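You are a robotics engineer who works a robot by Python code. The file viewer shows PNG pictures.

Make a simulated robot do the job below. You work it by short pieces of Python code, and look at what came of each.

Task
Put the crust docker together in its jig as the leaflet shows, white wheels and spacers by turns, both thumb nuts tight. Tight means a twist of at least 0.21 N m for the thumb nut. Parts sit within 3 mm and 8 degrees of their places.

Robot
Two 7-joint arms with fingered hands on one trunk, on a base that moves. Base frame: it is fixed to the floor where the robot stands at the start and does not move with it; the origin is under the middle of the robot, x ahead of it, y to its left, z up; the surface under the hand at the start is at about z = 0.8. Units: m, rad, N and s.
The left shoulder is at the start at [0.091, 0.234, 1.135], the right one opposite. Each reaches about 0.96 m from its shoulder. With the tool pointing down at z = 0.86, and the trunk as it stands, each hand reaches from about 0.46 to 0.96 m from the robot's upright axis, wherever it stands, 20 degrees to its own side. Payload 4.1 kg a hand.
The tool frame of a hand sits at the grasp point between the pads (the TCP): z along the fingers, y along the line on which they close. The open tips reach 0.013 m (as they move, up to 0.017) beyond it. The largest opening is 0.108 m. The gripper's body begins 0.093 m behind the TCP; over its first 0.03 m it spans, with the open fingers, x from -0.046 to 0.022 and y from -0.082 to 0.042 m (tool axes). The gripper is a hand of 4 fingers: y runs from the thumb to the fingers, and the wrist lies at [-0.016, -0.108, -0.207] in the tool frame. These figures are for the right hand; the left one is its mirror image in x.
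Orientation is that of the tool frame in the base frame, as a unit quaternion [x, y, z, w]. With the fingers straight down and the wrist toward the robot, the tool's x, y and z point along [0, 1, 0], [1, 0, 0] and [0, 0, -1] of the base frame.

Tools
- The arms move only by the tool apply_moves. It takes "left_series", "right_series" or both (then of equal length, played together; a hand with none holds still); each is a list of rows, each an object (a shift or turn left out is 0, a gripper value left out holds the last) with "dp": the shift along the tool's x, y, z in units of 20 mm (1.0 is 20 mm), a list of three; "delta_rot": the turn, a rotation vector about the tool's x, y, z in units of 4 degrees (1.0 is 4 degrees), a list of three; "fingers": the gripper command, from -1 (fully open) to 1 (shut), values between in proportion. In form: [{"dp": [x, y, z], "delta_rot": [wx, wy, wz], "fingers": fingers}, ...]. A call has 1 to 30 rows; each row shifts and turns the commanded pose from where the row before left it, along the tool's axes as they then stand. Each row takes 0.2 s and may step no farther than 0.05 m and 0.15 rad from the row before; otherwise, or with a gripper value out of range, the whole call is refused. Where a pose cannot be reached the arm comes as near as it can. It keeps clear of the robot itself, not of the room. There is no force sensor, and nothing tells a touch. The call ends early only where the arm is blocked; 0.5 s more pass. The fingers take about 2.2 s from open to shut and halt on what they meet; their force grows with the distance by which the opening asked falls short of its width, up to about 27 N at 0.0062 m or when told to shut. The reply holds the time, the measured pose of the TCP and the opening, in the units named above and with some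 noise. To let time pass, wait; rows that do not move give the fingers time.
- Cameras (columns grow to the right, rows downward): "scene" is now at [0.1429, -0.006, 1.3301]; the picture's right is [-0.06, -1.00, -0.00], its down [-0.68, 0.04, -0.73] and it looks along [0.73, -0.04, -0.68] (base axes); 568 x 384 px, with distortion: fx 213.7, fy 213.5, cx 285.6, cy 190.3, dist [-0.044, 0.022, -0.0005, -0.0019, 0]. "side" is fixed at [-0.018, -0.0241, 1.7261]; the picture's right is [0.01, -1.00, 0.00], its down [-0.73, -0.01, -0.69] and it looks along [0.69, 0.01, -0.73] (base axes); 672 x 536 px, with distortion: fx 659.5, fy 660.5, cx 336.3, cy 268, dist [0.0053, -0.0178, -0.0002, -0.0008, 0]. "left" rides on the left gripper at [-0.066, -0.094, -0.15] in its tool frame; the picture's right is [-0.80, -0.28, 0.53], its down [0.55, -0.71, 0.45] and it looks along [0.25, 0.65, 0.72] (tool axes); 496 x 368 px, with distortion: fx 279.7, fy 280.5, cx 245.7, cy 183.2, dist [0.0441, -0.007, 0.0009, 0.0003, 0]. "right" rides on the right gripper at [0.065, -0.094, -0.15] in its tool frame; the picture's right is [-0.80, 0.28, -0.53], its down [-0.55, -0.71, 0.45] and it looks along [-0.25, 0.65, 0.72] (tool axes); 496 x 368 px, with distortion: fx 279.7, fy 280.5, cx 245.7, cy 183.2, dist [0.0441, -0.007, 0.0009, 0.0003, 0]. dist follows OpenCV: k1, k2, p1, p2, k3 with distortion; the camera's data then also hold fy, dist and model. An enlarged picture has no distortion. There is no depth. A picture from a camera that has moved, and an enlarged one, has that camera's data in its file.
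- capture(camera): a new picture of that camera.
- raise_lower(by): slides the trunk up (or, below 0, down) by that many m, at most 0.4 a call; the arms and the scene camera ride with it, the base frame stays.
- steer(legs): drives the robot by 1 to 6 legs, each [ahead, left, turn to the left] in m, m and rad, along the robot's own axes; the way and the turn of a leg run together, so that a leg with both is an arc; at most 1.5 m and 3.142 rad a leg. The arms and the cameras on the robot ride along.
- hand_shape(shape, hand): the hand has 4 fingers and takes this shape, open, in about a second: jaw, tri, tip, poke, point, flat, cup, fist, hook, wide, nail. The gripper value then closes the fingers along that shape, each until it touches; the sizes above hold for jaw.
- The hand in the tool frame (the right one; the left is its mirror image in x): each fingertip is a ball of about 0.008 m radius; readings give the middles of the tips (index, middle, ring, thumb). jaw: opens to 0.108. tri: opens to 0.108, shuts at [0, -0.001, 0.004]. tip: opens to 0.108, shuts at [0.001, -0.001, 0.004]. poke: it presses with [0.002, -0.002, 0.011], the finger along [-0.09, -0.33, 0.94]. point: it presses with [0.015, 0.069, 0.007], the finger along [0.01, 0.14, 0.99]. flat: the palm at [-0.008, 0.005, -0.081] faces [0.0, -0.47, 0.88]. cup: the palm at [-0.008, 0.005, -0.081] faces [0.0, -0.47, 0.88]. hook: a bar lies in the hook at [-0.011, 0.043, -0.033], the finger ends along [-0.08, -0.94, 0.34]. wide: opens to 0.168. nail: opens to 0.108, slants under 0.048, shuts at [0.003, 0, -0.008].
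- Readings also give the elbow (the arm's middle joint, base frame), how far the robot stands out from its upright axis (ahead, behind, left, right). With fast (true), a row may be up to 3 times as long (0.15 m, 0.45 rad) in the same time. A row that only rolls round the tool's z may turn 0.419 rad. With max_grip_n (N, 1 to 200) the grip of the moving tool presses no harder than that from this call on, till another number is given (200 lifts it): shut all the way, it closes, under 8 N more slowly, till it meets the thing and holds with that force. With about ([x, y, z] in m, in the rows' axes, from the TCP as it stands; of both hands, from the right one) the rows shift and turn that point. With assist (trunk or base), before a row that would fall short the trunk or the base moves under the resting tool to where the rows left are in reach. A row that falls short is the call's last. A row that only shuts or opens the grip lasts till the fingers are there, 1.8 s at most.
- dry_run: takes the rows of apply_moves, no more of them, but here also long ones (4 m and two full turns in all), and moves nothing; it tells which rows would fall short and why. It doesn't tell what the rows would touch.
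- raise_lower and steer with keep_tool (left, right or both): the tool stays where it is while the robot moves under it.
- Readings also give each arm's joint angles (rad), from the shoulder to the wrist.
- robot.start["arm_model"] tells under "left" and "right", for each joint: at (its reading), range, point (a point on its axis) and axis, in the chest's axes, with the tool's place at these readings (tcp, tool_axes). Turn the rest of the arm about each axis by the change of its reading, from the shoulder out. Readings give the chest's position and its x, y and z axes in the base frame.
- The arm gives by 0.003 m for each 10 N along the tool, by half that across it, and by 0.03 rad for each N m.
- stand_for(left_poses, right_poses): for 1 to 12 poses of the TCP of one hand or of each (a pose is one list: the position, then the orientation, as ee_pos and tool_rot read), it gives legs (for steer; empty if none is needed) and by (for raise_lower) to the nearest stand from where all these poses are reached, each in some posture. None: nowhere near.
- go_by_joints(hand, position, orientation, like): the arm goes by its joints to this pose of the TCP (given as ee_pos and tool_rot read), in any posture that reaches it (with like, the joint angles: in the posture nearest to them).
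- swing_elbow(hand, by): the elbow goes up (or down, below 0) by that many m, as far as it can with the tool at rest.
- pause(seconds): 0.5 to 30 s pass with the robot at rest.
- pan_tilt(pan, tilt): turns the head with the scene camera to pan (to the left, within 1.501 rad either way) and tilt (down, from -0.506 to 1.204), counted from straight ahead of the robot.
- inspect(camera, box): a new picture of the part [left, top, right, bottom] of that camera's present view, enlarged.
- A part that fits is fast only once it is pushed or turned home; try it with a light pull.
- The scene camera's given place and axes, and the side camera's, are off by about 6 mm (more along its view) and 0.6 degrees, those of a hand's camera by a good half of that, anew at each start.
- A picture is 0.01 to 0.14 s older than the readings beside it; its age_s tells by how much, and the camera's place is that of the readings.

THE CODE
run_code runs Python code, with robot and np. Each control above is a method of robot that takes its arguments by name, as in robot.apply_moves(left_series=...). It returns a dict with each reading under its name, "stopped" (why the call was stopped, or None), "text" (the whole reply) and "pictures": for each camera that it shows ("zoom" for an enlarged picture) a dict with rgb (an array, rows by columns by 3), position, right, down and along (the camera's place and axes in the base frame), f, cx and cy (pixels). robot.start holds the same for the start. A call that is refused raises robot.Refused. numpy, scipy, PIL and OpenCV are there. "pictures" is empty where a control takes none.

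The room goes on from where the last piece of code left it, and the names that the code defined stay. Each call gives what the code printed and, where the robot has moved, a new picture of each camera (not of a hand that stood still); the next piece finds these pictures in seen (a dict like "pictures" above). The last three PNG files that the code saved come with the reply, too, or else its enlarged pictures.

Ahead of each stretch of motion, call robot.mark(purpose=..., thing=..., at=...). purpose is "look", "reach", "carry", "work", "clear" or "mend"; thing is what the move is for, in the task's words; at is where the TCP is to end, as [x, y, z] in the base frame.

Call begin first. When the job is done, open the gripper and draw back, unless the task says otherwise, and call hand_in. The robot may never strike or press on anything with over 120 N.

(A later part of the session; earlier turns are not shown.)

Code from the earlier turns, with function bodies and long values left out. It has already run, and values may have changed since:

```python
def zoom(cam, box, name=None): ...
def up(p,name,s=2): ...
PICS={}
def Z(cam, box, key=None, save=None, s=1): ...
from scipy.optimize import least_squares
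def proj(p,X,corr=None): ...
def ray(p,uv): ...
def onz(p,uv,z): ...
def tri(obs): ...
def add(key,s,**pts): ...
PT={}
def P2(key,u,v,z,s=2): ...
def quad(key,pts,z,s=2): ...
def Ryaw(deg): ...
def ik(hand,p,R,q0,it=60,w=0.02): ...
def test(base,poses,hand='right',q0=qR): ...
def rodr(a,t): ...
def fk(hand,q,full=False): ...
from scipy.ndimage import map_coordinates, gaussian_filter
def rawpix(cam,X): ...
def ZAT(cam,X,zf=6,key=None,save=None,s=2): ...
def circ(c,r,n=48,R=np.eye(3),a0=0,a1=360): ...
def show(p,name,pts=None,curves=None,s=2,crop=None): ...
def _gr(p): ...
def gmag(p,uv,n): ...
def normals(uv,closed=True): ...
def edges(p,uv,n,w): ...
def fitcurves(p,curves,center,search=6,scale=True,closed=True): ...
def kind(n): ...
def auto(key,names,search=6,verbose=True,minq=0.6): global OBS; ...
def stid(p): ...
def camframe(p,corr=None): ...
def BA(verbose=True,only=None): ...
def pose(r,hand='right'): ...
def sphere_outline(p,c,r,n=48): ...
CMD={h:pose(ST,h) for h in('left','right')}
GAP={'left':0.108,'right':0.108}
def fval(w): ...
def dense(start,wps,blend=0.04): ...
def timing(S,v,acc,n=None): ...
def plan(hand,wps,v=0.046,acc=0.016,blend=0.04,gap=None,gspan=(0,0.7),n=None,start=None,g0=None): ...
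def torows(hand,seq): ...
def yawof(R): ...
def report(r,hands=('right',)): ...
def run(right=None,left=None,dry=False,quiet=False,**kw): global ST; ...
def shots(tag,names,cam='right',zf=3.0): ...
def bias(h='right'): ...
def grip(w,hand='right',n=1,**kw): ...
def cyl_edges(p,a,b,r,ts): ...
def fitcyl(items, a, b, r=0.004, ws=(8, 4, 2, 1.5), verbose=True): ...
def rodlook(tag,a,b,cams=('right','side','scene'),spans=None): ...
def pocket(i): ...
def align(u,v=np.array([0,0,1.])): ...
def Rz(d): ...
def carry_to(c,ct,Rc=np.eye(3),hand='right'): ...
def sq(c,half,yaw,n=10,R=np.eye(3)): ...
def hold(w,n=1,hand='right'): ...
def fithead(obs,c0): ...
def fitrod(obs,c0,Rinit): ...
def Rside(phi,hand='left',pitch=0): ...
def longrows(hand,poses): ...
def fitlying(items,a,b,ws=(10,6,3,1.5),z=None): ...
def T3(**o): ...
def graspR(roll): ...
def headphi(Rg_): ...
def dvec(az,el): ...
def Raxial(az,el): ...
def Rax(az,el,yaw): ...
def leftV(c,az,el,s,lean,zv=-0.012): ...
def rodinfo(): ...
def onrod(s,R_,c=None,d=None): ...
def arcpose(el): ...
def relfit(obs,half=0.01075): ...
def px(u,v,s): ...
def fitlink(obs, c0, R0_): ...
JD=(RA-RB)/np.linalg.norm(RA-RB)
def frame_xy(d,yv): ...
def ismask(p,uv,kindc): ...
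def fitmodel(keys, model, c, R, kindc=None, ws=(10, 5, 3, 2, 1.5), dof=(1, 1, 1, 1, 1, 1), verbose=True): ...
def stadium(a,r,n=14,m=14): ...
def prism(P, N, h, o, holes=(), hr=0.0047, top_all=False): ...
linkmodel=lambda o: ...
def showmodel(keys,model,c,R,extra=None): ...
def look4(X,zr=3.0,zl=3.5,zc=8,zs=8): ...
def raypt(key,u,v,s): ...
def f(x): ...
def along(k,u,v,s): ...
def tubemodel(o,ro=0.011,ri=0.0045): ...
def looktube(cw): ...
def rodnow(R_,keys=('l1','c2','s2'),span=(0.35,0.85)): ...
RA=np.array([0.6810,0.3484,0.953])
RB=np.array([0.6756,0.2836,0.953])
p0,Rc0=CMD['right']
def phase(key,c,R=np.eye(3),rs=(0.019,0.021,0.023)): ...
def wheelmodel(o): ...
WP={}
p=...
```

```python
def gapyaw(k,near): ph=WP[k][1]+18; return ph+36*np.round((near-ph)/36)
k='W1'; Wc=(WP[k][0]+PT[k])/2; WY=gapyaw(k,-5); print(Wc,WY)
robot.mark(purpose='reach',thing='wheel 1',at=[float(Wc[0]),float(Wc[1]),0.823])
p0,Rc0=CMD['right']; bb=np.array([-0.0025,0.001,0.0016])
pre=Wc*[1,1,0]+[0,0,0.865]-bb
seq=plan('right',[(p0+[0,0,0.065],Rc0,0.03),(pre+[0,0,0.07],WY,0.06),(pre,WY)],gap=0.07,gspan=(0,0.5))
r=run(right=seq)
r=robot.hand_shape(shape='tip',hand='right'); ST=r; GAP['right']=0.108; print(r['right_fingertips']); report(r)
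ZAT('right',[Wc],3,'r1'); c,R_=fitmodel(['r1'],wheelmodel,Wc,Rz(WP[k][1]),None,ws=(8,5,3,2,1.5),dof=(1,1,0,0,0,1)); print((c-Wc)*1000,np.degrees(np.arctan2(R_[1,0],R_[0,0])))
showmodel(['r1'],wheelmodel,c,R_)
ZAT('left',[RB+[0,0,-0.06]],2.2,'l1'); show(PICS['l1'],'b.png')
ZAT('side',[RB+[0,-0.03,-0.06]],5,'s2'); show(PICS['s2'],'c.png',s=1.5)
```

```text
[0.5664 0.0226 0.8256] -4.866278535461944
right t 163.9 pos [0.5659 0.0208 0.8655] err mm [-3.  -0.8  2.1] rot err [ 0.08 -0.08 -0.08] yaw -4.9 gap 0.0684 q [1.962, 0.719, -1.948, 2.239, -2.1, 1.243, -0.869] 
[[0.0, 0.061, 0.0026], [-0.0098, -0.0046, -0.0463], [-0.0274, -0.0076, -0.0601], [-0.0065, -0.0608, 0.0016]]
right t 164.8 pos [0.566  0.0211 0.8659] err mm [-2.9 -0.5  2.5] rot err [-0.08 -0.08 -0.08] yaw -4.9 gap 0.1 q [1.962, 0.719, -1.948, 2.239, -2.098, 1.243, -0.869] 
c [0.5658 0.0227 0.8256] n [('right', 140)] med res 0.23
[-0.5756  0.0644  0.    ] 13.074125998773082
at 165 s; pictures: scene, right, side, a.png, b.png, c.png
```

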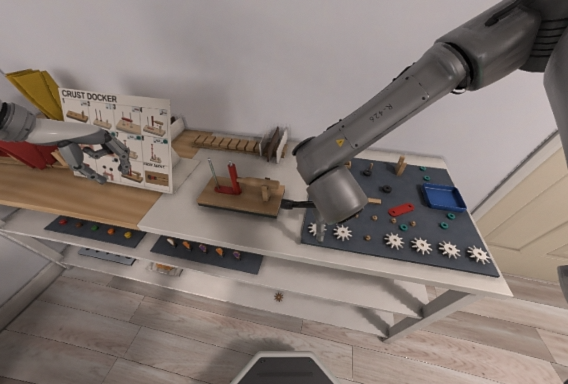

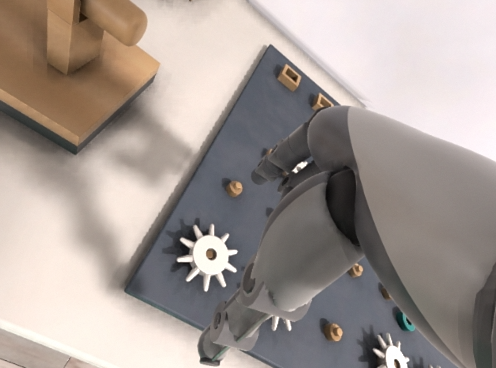

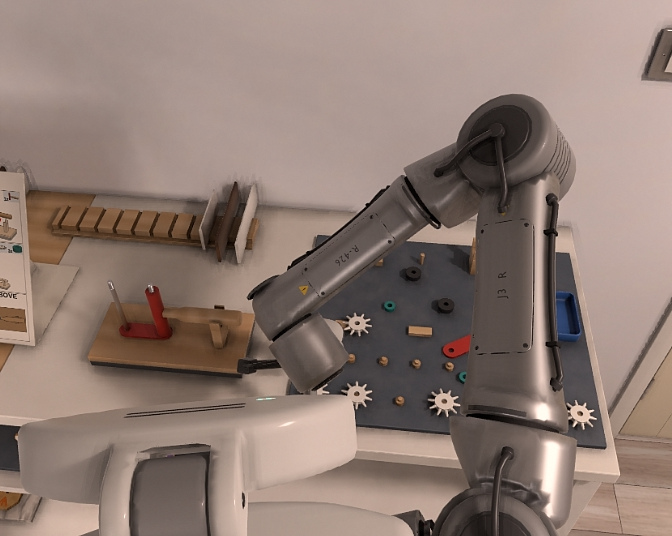

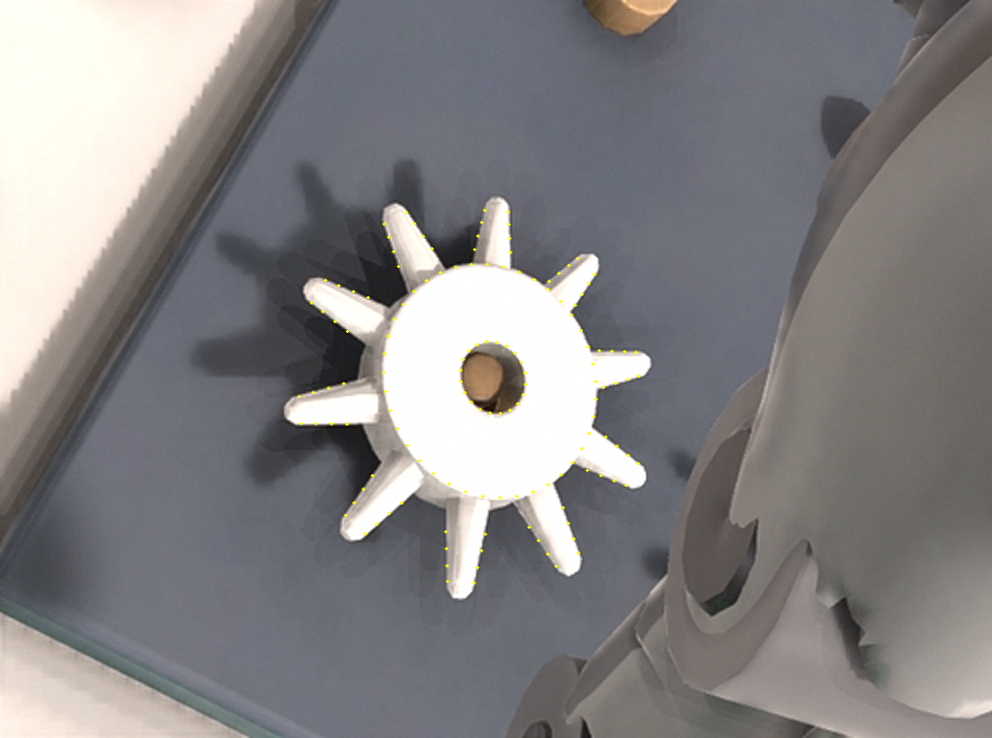

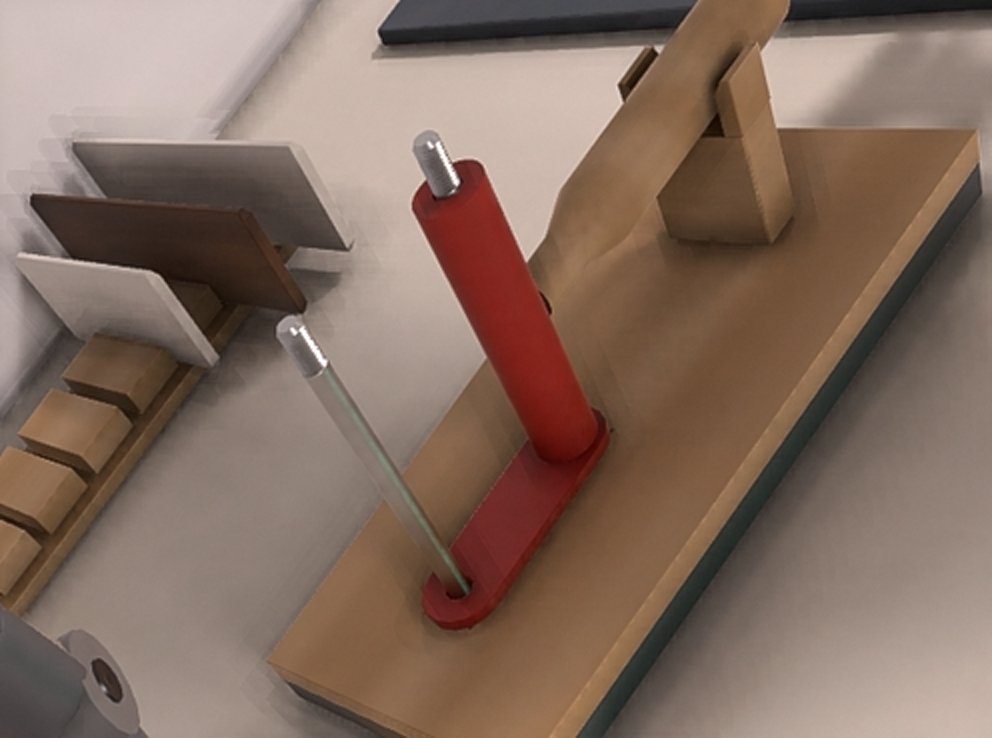

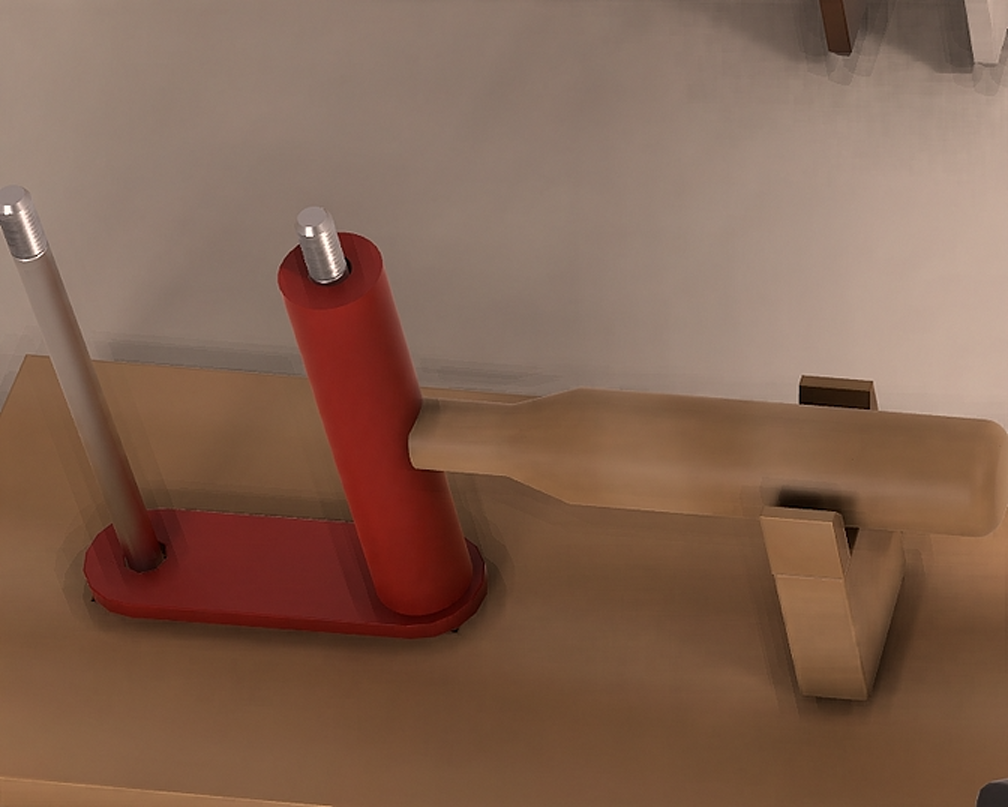

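```python
Wc=(Wc+c)/2; WYt=WY-3; Rl=Ryaw(WYt); bb=np.array([-0.0025,0.0,0.0018])
tg=Wc*[1,1,0]+[0,0,0.8243]-Rl@np.array([-0.001,0,0])-bb
r=run(right=plan('right',[(tg,WYt)],gap=0.060,gspan=(0,0.8),n=6)); print(r['right_fingertips'])
ZAT('right',[Wc],2.2,'r1'); show(PICS['r1'],'a.png')
r=grip(0.0,n=2,max_grip_n=6)
ZAT('right',[Wc],2.2,'r1'); show(PICS['r1'],'b.png')
ZAT('scene',[Wc+[0,0,0.005]],10,'c2'); show(PICS['c2'],'c.png')
```

```text
right t 166.7 pos [0.5658 0.0235 0.8246] err mm [-2.9 -0.2  2.1] rot err [-0.23  0.26  0.16] yaw -7.7 gap 0.0669 q [1.88, 0.637, -1.97, 2.194, -2.154, 1.278, -0.778] 
[[0.0005, 0.0393, 0.0044], [-0.0104, -0.0033, -0.0515], [-0.0269, -0.0075, -0.0592], [-0.0043, -0.0381, 0.0025]]
right t 168.5 pos [0.5673 0.0244 0.826 ] err mm [-1.4  0.7  3.5] rot err [-0.06  0.25  0.16] yaw -7.7 gap 0.032 q [1.881, 0.639, -1.97, 2.192, -2.155, 1.278, -0.78] 
[[0.0004, 0.0218, 0.0047], [-0.0104, -0.0033, -0.0515], [-0.0268, -0.0084, -0.0591], [-0.0031, -0.0308, 0.0038]]
at 168 s; pictures: scene, right, side, a.png, b.png, c.png
```

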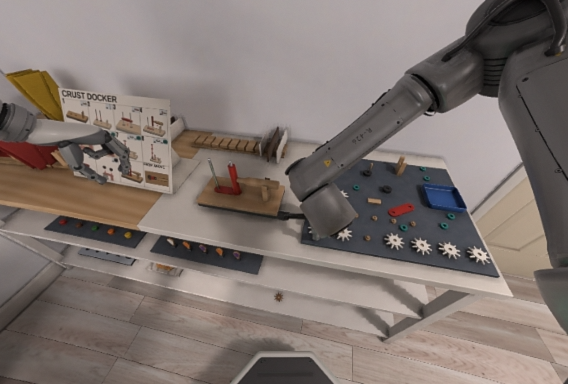

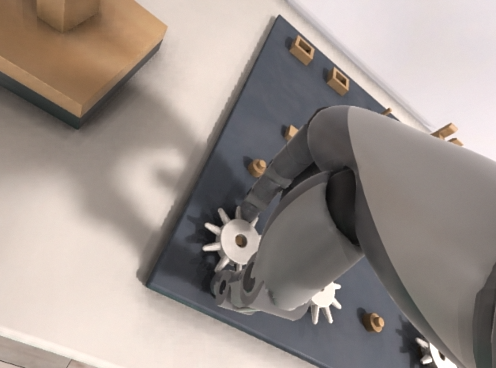

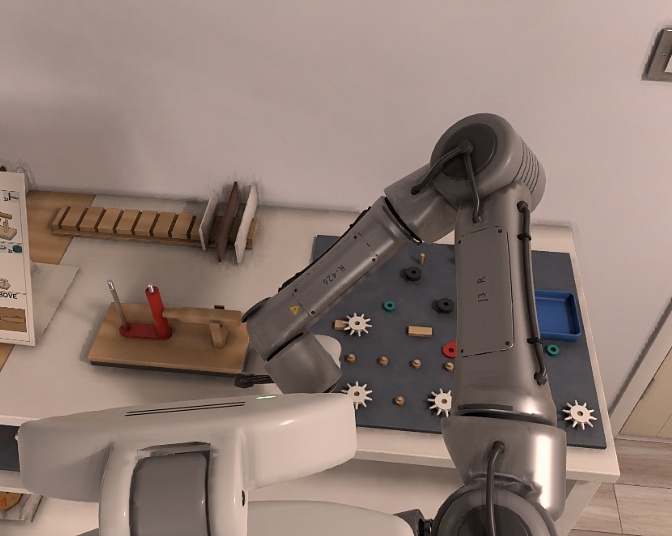

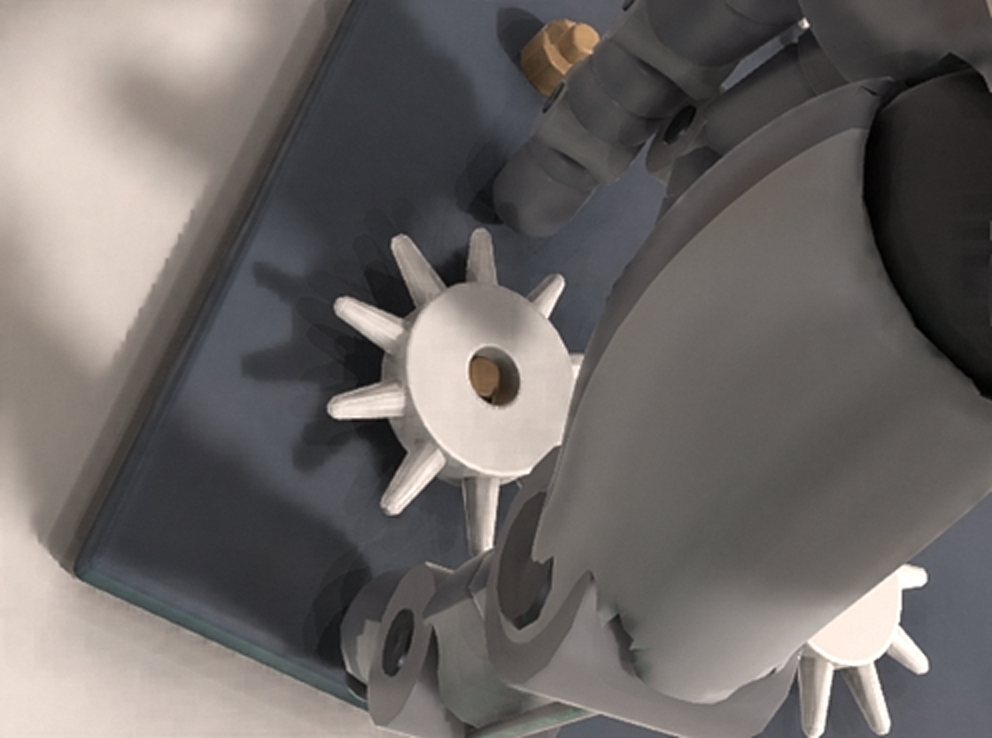

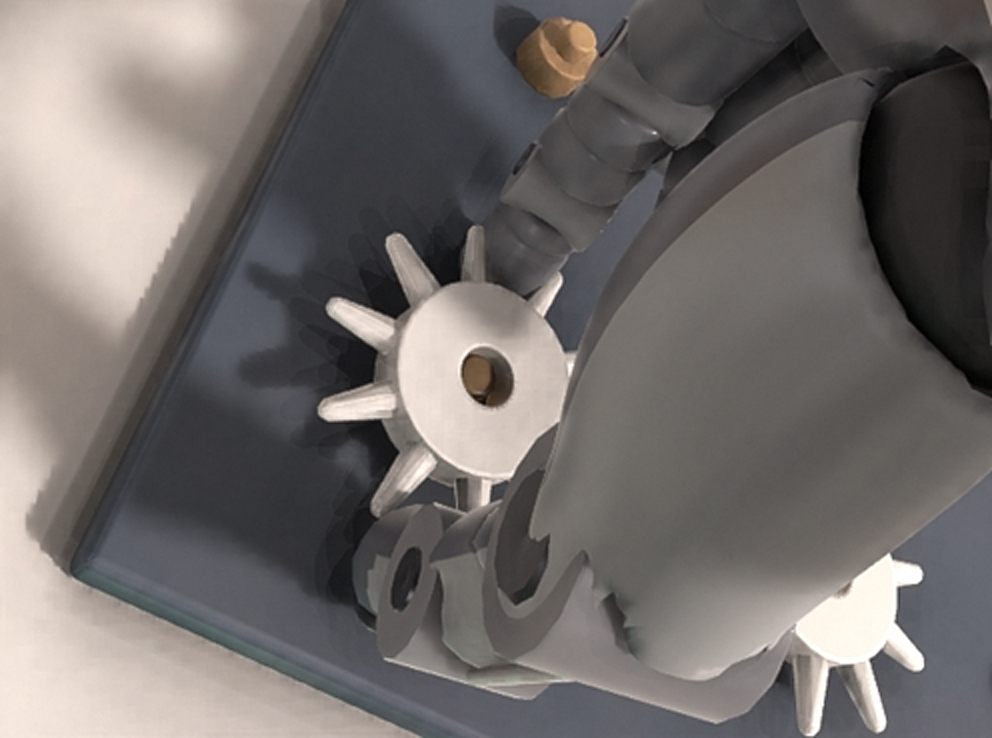

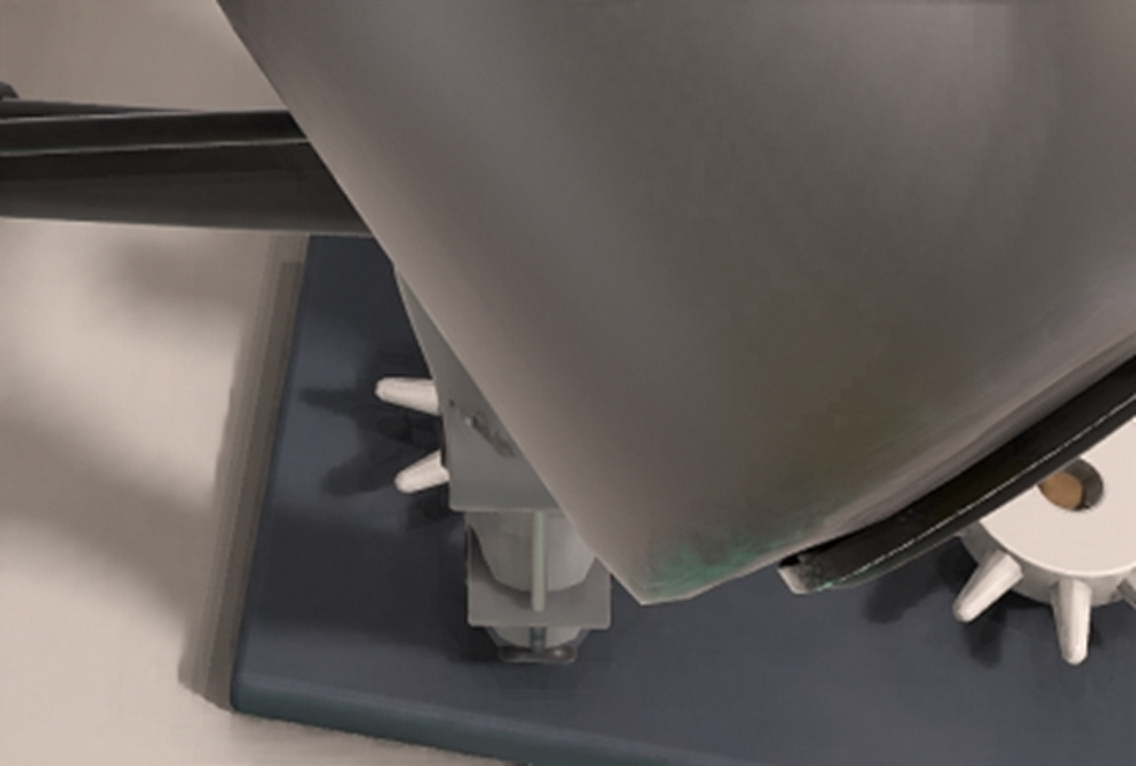

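```python
robot.mark(purpose='carry',thing='wheel 1',at=[float(RA[0]),float(RA[1]),0.935])
p0,Rc0=CMD['right']
r=run(right=[(p0+[0,0,d],Rc0,0.0) for d in(0.002,0.006,0.013,0.021,0.027,0.03)]); print(r['right_fingertips']); pm,Rm=pose(ST)
X=pm+[0,0,0.0005]
ZAT('right',[X],3,'r1'); c,R_=fitmodel(['r1'],wheelmodel,X,Rz(WP[k][1]),'white',ws=(16,10,6,3,2,1.5)); print('in tool',Rm.T@(c-pm),'tilt',np.degrees(R_[:2,2]),np.degrees(np.arctan2(R_[1,0],R_[0,0])))
showmodel(['r1'],wheelmodel,c,R_)
```

```text
right t 170.2 pos [0.5653 0.0241 0.854 ] err mm [-3.4  0.4  1.5] rot err [-0.23  0.26  0.16] yaw -7.7 gap 0.0081 q [1.937, 0.682, -1.946, 2.215, -2.089, 1.272, -0.824] 
[[0.0022, 0.0007, 0.0024], [-0.0097, -0.0043, -0.052], [-0.0271, -0.007, -0.0609], [-0.0003, -0.0168, 0.0023]]
c [0.5602 0.0272 0.8646] n [('right', 34)] med res 0.22
in tool [ 0.0024 -0.0055 -0.0106] tilt [-6.7467 -6.206 ] 17.679608654698146
at 170 s; pictures: scene, right, side, a.png
```

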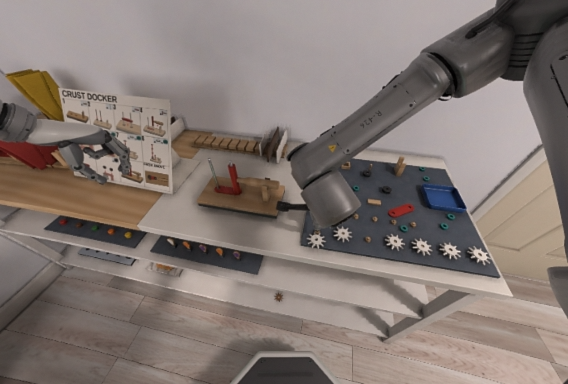

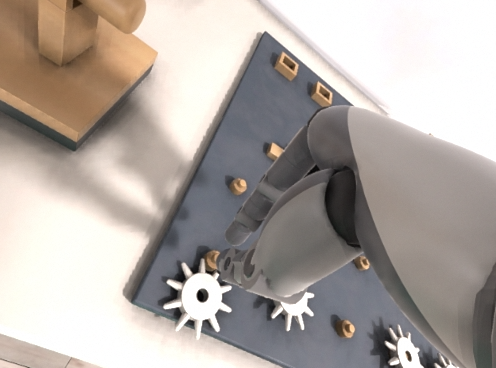

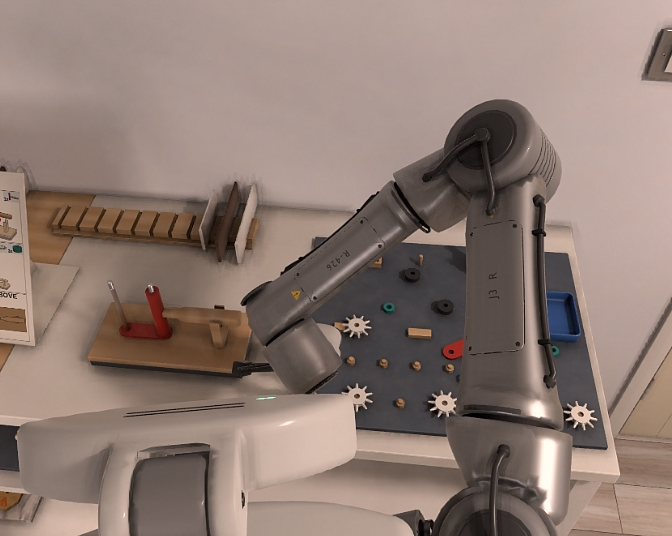

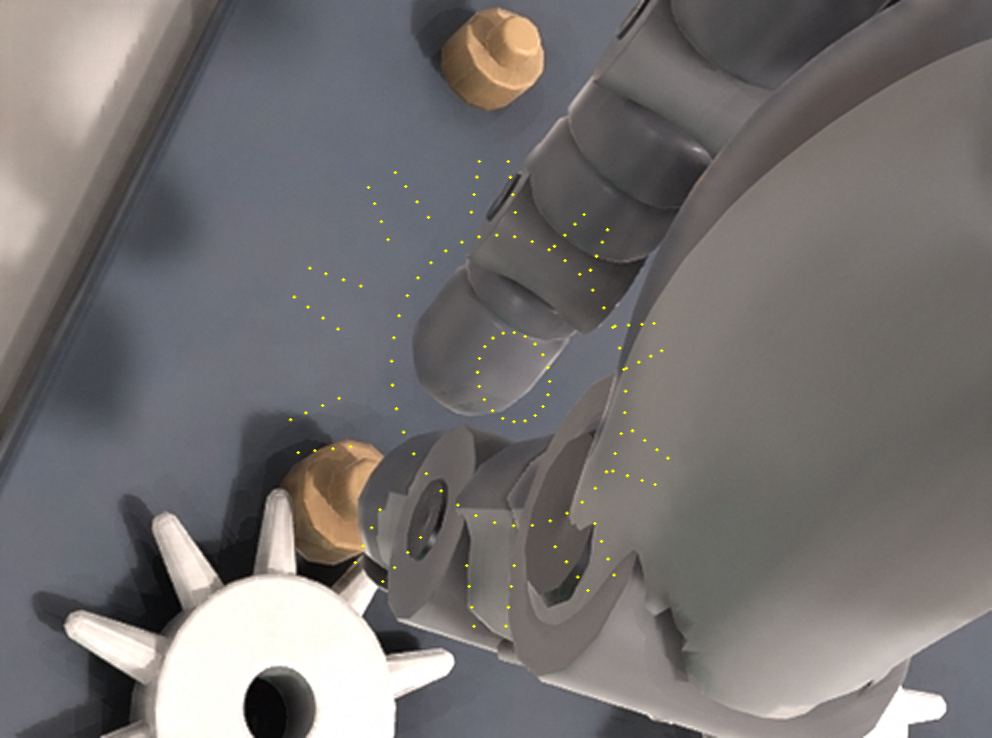

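```python
r=robot.capture(camera='right'); print(r['text'][:1500])
p=Z('right',[130,220,330,368],'r1'); show(p,'a.png')
p=ZAT('scene',[[0.54,0.0,0.82]],8,'c2'); show(p,'b.png',{k:PT[k] for k in('W1','W2')})
p=ZAT('side',[[0.78,-0.12,0.82]],2.6,'s2'); show(p,'c.png',{k:v for k,v in PT.items() if k[0] in 'WSnLp' and v[1]<0.1},s=1.5)
```

```text
taken
at 170 s; pictures: a.png, b.png, c.png
```

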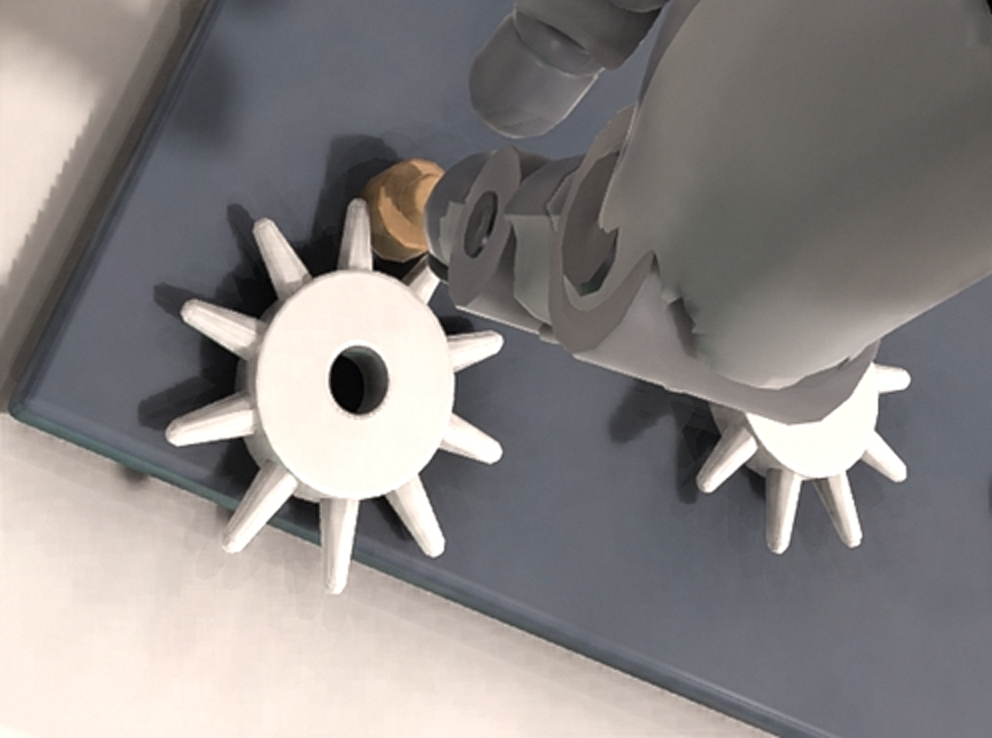

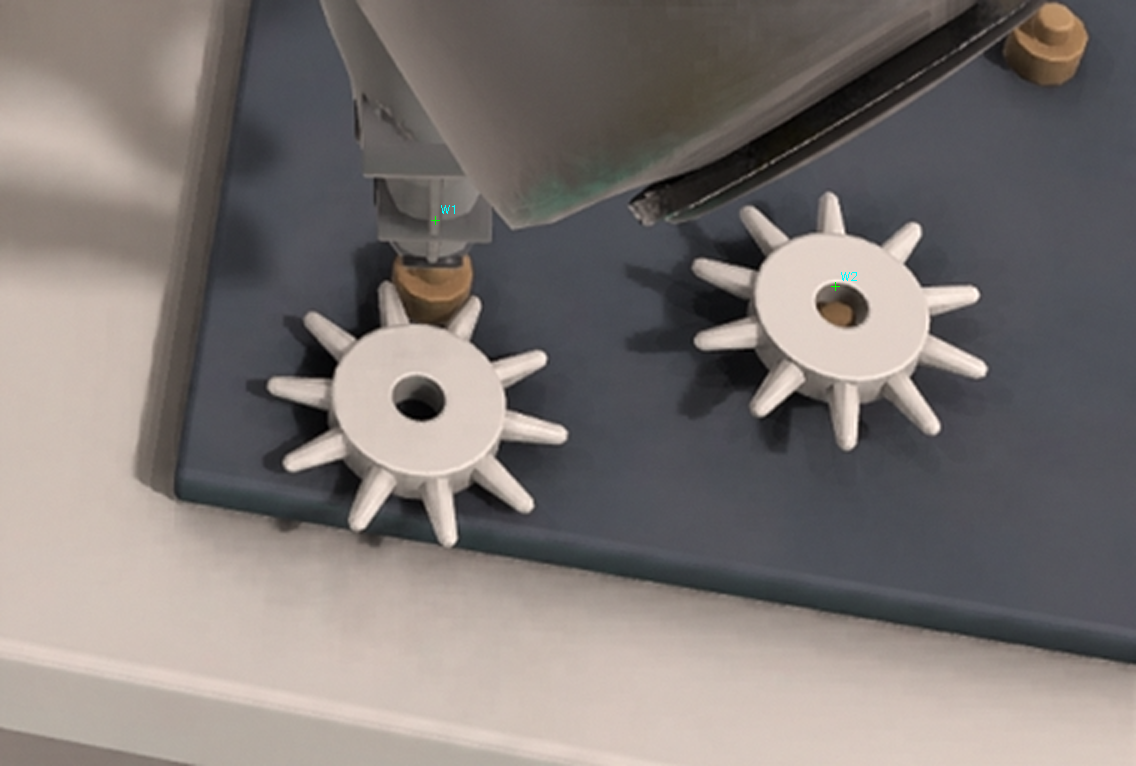

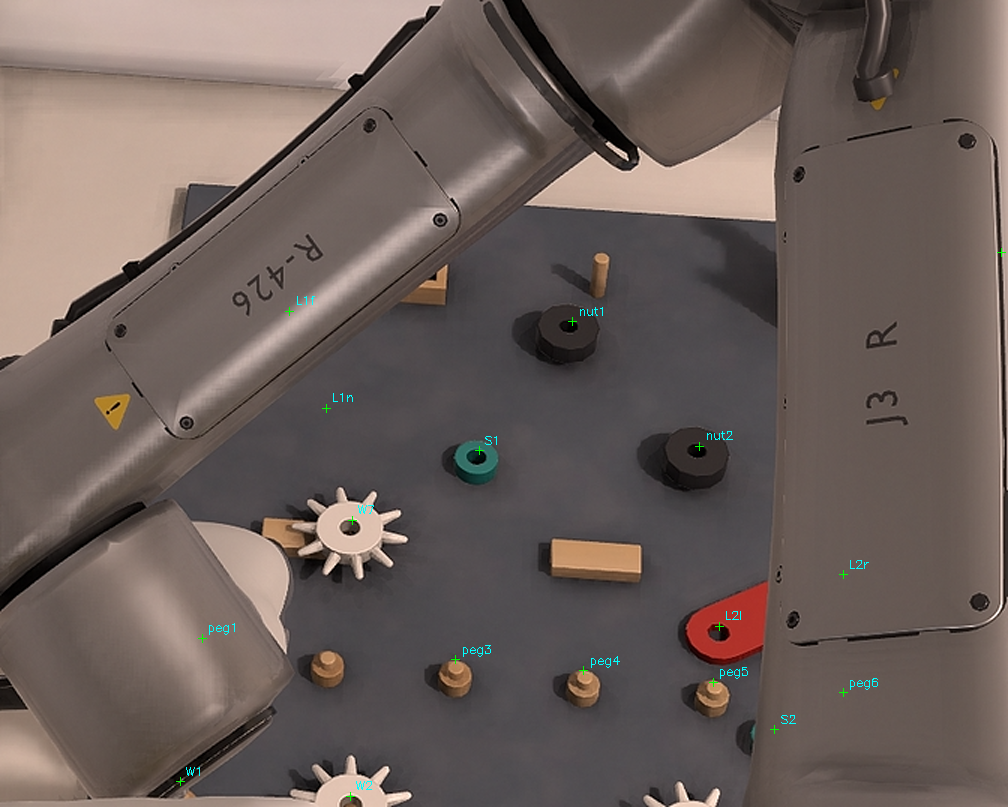

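```python
W1old=WP['W1']; old={k:WP[k][0].copy() for k in WP}
for k in['W2','W3','W4','W5','W6']:
    X=WP[k][0]+[-0.004,0,0]; ZAT('scene',[X],12,'c_'+k); ph=phase('c_'+k,X)
    c,R_=fitmodel(['c_'+k],wheelmodel,X,Rz(ph),None,ws=(16,10,5,3,2,1.5),dof=(1,1,0,0,0,1),verbose=False)
    WP[k]=(c,np.degrees(np.arctan2(R_[1,0],R_[0,0]))); print(k,c,((c-old[k])*1000).round(1),round(WP[k][1],1))
X=PT['W7']+[-0.004,0.001,0]; ZAT('side',[X],12,'s_W7'); c,R_=fitmodel(['s_W7'],wheelmodel,X,Rz(phase('s_W7',X)),None,ws=(16,10,5,3,2,1.5),dof=(1,1,0,0,0,1)); 
c7,R7=fitmodel(['w7s'],wheelmodel,PT['W7'],Rz(9.6),None,ws=(10,5,3,2,1.5),dof=(1,1,0,0,0,1)); print('W7',c-c7,np.degrees(np.arctan2(R_[1,0],R_[0,0])))
X=T3(r1=(359,380),c2=(419,397)); print(X)
ZAT('scene',[X],12,'c_W1'); c1,R1=fitmodel(['c_W1','r1'],wheelmodel,X,Rz(phase('c_W1',X)),None,ws=(10,5,3,2,1.5)); print(c1,np.degrees(R1[:2,2]),np.degrees(np.arctan2(R1[1,0],R1[0,0])))
showmodel(['c_W1','r1','c_W2'][:2],wheelmodel,c1,R1)
A=np.array([old[k][:2] for k in['W2','W3','W4','W5','W6']]+[c7[:2]]); B=np.array([WP[k][0][:2] for k in['W2','W3','W4','W5','W6']]+[c[:2]])
s=least_squares(lambda x:((A-[0.7,-0.2])@Rz(x[2])[:2,:2].T+[0.7,-0.2]+x[:2]-B).ravel()*1000,[0,0,0]); print(s.x,s.fun.round(1)); TX=s.x
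```

```text
W2 [ 0.5566 -0.0477  0.8256] [-4.  -0.3  0. ] -0.4
W3 [ 0.5463 -0.1866  0.8256] [-3.2 -0.4  0. ] 7.6
W4 [ 0.5396 -0.2567  0.8256] [-2.7 -0.8  0. ] -6.4
W5 [ 0.5361 -0.3271  0.8256] [-2.  -0.8  0. ] 15.6
W6 [ 0.5298 -0.3973  0.8256] [-1.2 -0.8  0. ] 1.5
c [ 0.7007 -0.0474  0.8256] n [('side', 139)] med res 0.24
c [ 0.7049 -0.0483  0.8256] n [('side', 138)] med res 0.22
W7 [-0.0042  0.0008  0.    ] 9.973133575485958
[0.5344 0.0244 0.818 ]
c [0.5344 0.0245 0.818 ] n [('scene', 135), ('right', 138)] med res 0.2
[0.5344 0.0245 0.818 ] [-0.0839 -0.0738] 13.287447870313477
[-0.003   0.0007  0.4684] [-0.2 -0.1  0.1 -0.2  0.2  0.2  0.1  0.2 -0.1  0.1 -0.  -0.1]
at 170 s; pictures: a.png, b.png
```

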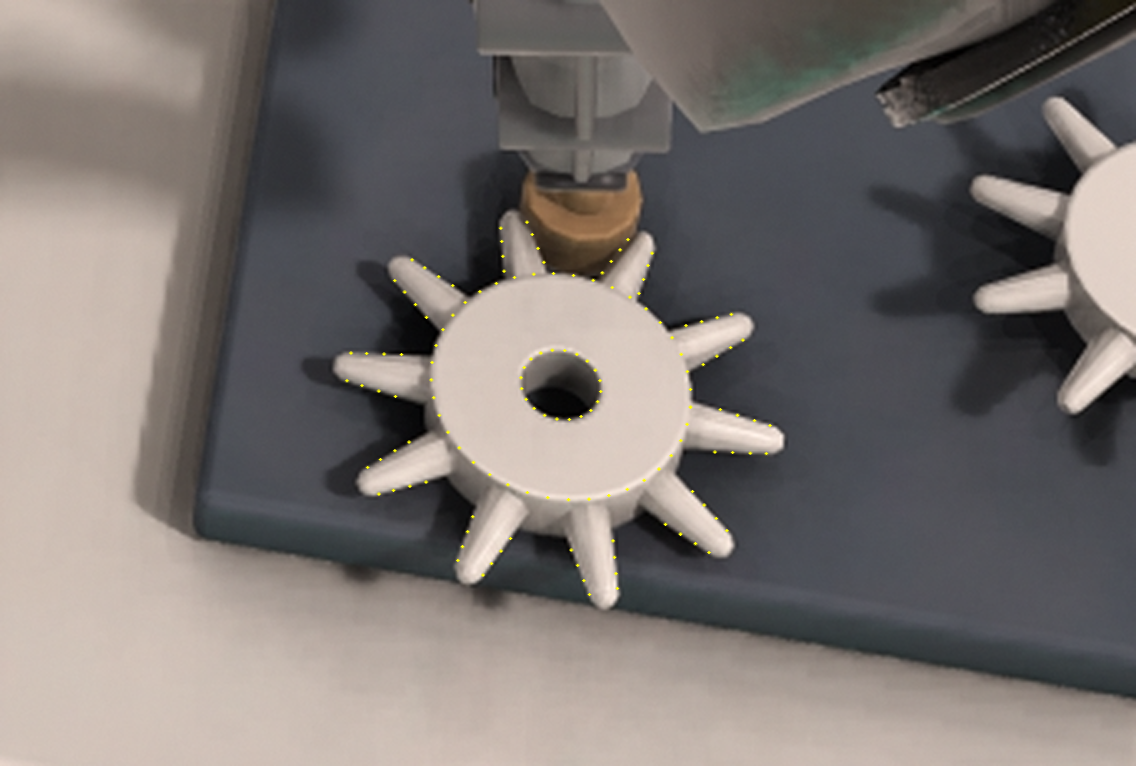

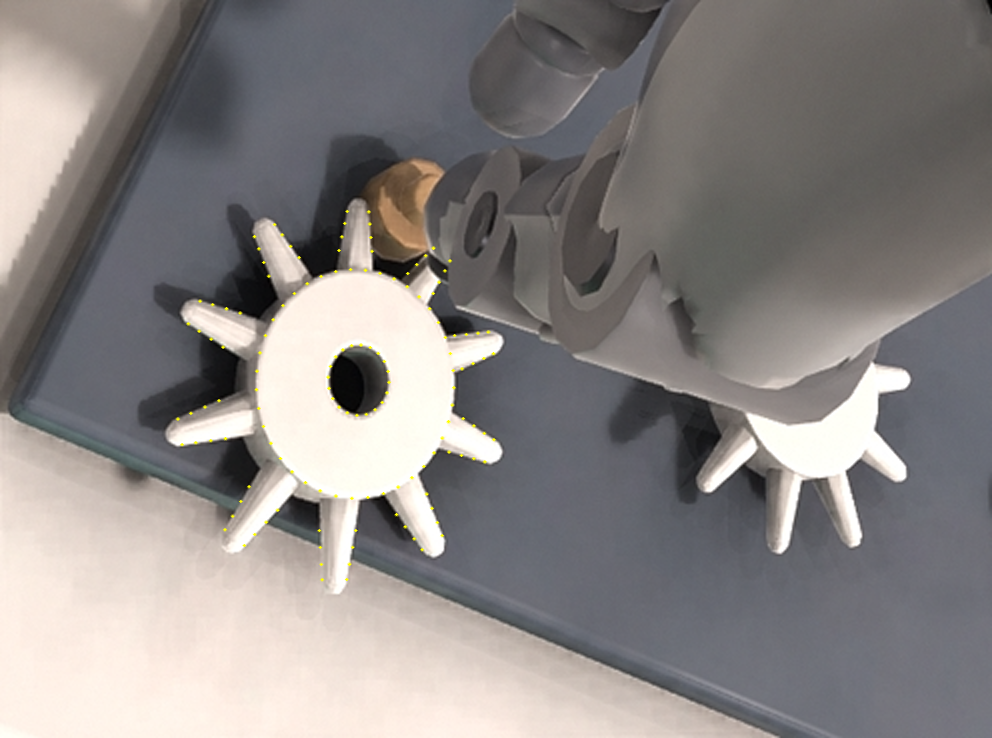

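```python
def trayshift(x):
    for k in PT:
        if PT[k][1]<0.08: PT[k]=np.r_[(PT[k][:2]-[0.7,-0.2])@Rz(x[2])[:2,:2].T+[0.7,-0.2]+x[:2],PT[k][2]]
trayshift(TX); PT['W1']=c1.copy(); WP['W1']=(c1,13.3); WP['W7']=(PT['W7'].copy(),10.0)
k='W2'; Wc=(WP[k][0]+PT[k])/2; WY=gapyaw(k,-15); print(Wc,WY)
robot.mark(purpose='mend',thing='wheel 1 (the next wheel on a peg)',at=[float(Wc[0]),float(Wc[1]),0.811])
r=robot.hand_shape(shape='nail',hand='right'); ST=r; GAP['right']=0.108
WYt=WY-1; Rl=Ryaw(WYt); bb=np.array([-0.0027,0.0,0.0018])
tg=Wc*[1,1,0]+[0,0,0.8113]-Rl@np.array([0,0.0015,0])-bb
p0,Rc0=CMD['right']
seq=plan('right',[(tg*[1,1,0]+[0,0,0.852],WYt,0.02),(tg+[0,0,0.022],WYt)],gap=0.048,gspan=(0,0.75),n=9)
r=run(right=seq); print(r['right_fingertips']); pm,Rm=pose(ST)
ZAT('right',[Wc],2.2,'r1'); c,R_=fitmodel(['r1'],wheelmodel,Wc,Rz(WP[k][1]),'white',ws=(8,5,3,2,1.5),dof=(1,1,0,0,0,1)); print('in tool',Rm.T@(c-pm),(c-Wc)*1000)
showmodel(['r1'],wheelmodel,c,R_)
ZAT('scene',[Wc+[0,0,0.005]],8,'c2'); show(PICS['c2'],'c.png')
```

```text
[ 0.5564 -0.0476  0.8256] -18.376720661185097
right t 173.5 pos [ 0.5561 -0.0461  0.8337] err mm [-1.6  1.   2.2] rot err [-0.07  0.09 -0.25] yaw -19.6 gap 0.0486 q [1.871, 0.77, -2.014, 2.302, -2.136, 1.358, -0.644] 
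[[-0.0001, 0.0292, -0.0077], [-0.0086, -0.0038, -0.0508], [-0.0267, -0.0079, -0.0606], [-0.0018, -0.0331, -0.0065]]
c [ 0.5586 -0.0477  0.8256] n [('right', 116)] med res 0.23
in tool [-0.0006  0.0029  0.0081] [ 2.2479 -0.1375  0.    ]
at 173 s; pictures: scene, right, side, a.png, c.png
```

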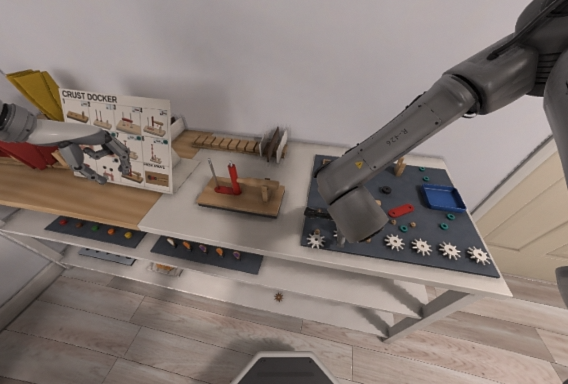

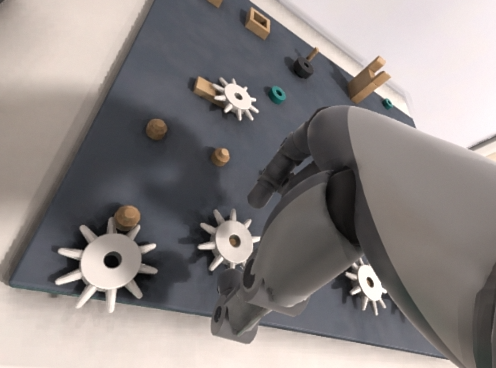

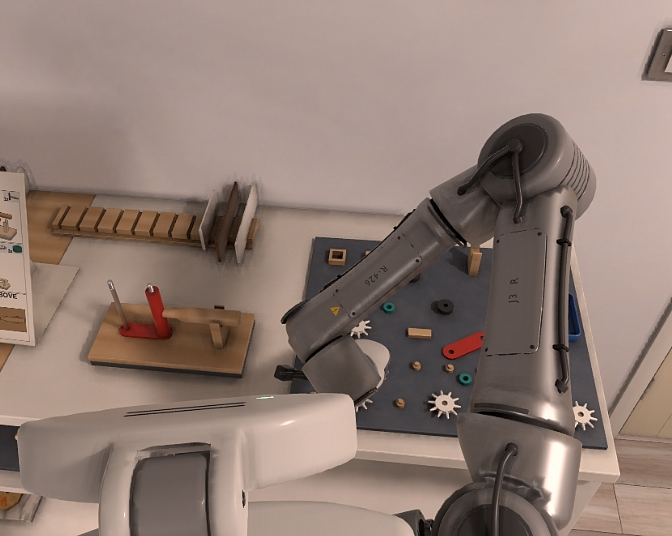

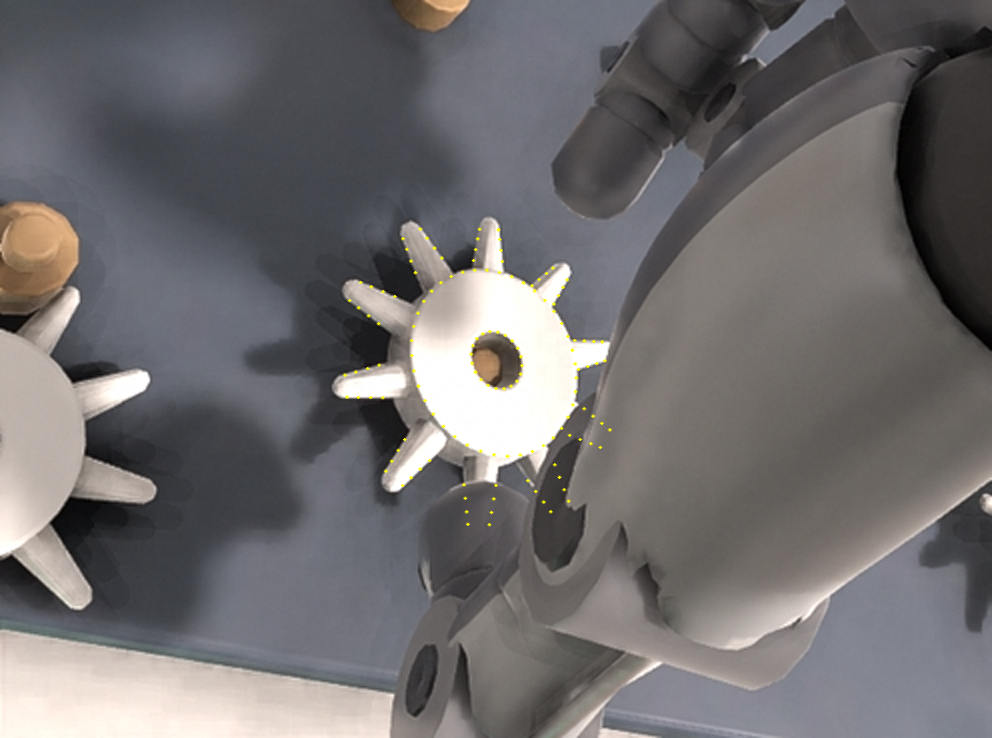

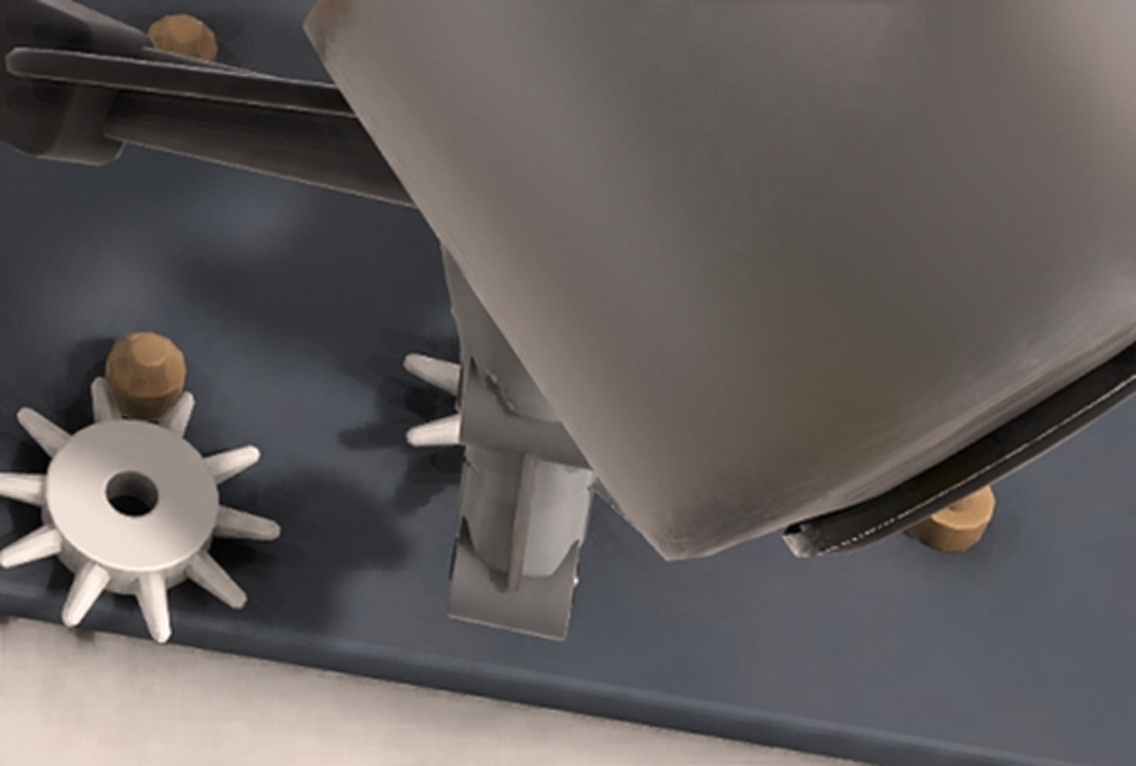

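```python
tg2=tg+Rl@np.array([-0.0005,0.0012,0])
r=run(right=plan('right',[(tg2,WYt)],v=0.008,acc=0.004)); print(r['right_fingertips'])
ZAT('right',[Wc],2.5,'r1'); show(PICS['r1'],'a.png')
r=grip(0.0,n=2,max_grip_n=4); pm,Rm=pose(ST)
ZAT('right',[Wc],2.5,'r1'); c,R_=fitmodel(['r1'],wheelmodel,Wc,Rz(WP[k][1]),'white',ws=(8,5,3,2,1.5)); print('in tool',Rm.T@(c-pm),(c-Wc)*1000,np.degrees(R_[:2,2]))
show(PICS['r1'],'b.png')
ZAT('scene',[Wc+[0,0,0.0]],10,'c2'); show(PICS['c2'],'c.png',None,[Wc+wheelmodel(Rz(WP[k][1]).T@(camframe(PICS['c2'])[0]-Wc))[0]@Rz(WP[k][1]).T])
```

```text
right t 174.7 pos [ 0.5559 -0.0465  0.8122] err mm [-2.7  1.4  2.7] rot err [-0.16  0.03 -0.  ] yaw -19.4 gap 0.0479 q [1.82, 0.74, -2.028, 2.285, -2.187, 1.365, -0.618] 
[[0.0009, 0.0313, -0.0077], [-0.009, -0.0041, -0.0504], [-0.027, -0.0085, -0.0598], [-0.0023, -0.0312, -0.0088]]
right t 176.0 pos [ 0.5562 -0.0466  0.812 ] err mm [-2.4  1.3  2.5] rot err [-0.16  0.03 -0.  ] yaw -19.4 gap 0.0324 q [1.82, 0.742, -2.028, 2.285, -2.189, 1.365, -0.616] 
[[0.0018, 0.0184, -0.0074], [-0.0091, -0.0036, -0.0513], [-0.027, -0.0085, -0.0598], [-0.0011, -0.0307, -0.0091]]
c [ 0.5533 -0.0459  0.8282] n [('right', 115)] med res 0.06
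in tool [-0.0004 -0.0029 -0.0162] [-3.0471  1.6231  2.5368] [-6.5325  1.3693]
at 176 s; pictures: scene, right, side, a.png, b.png, c.png
```

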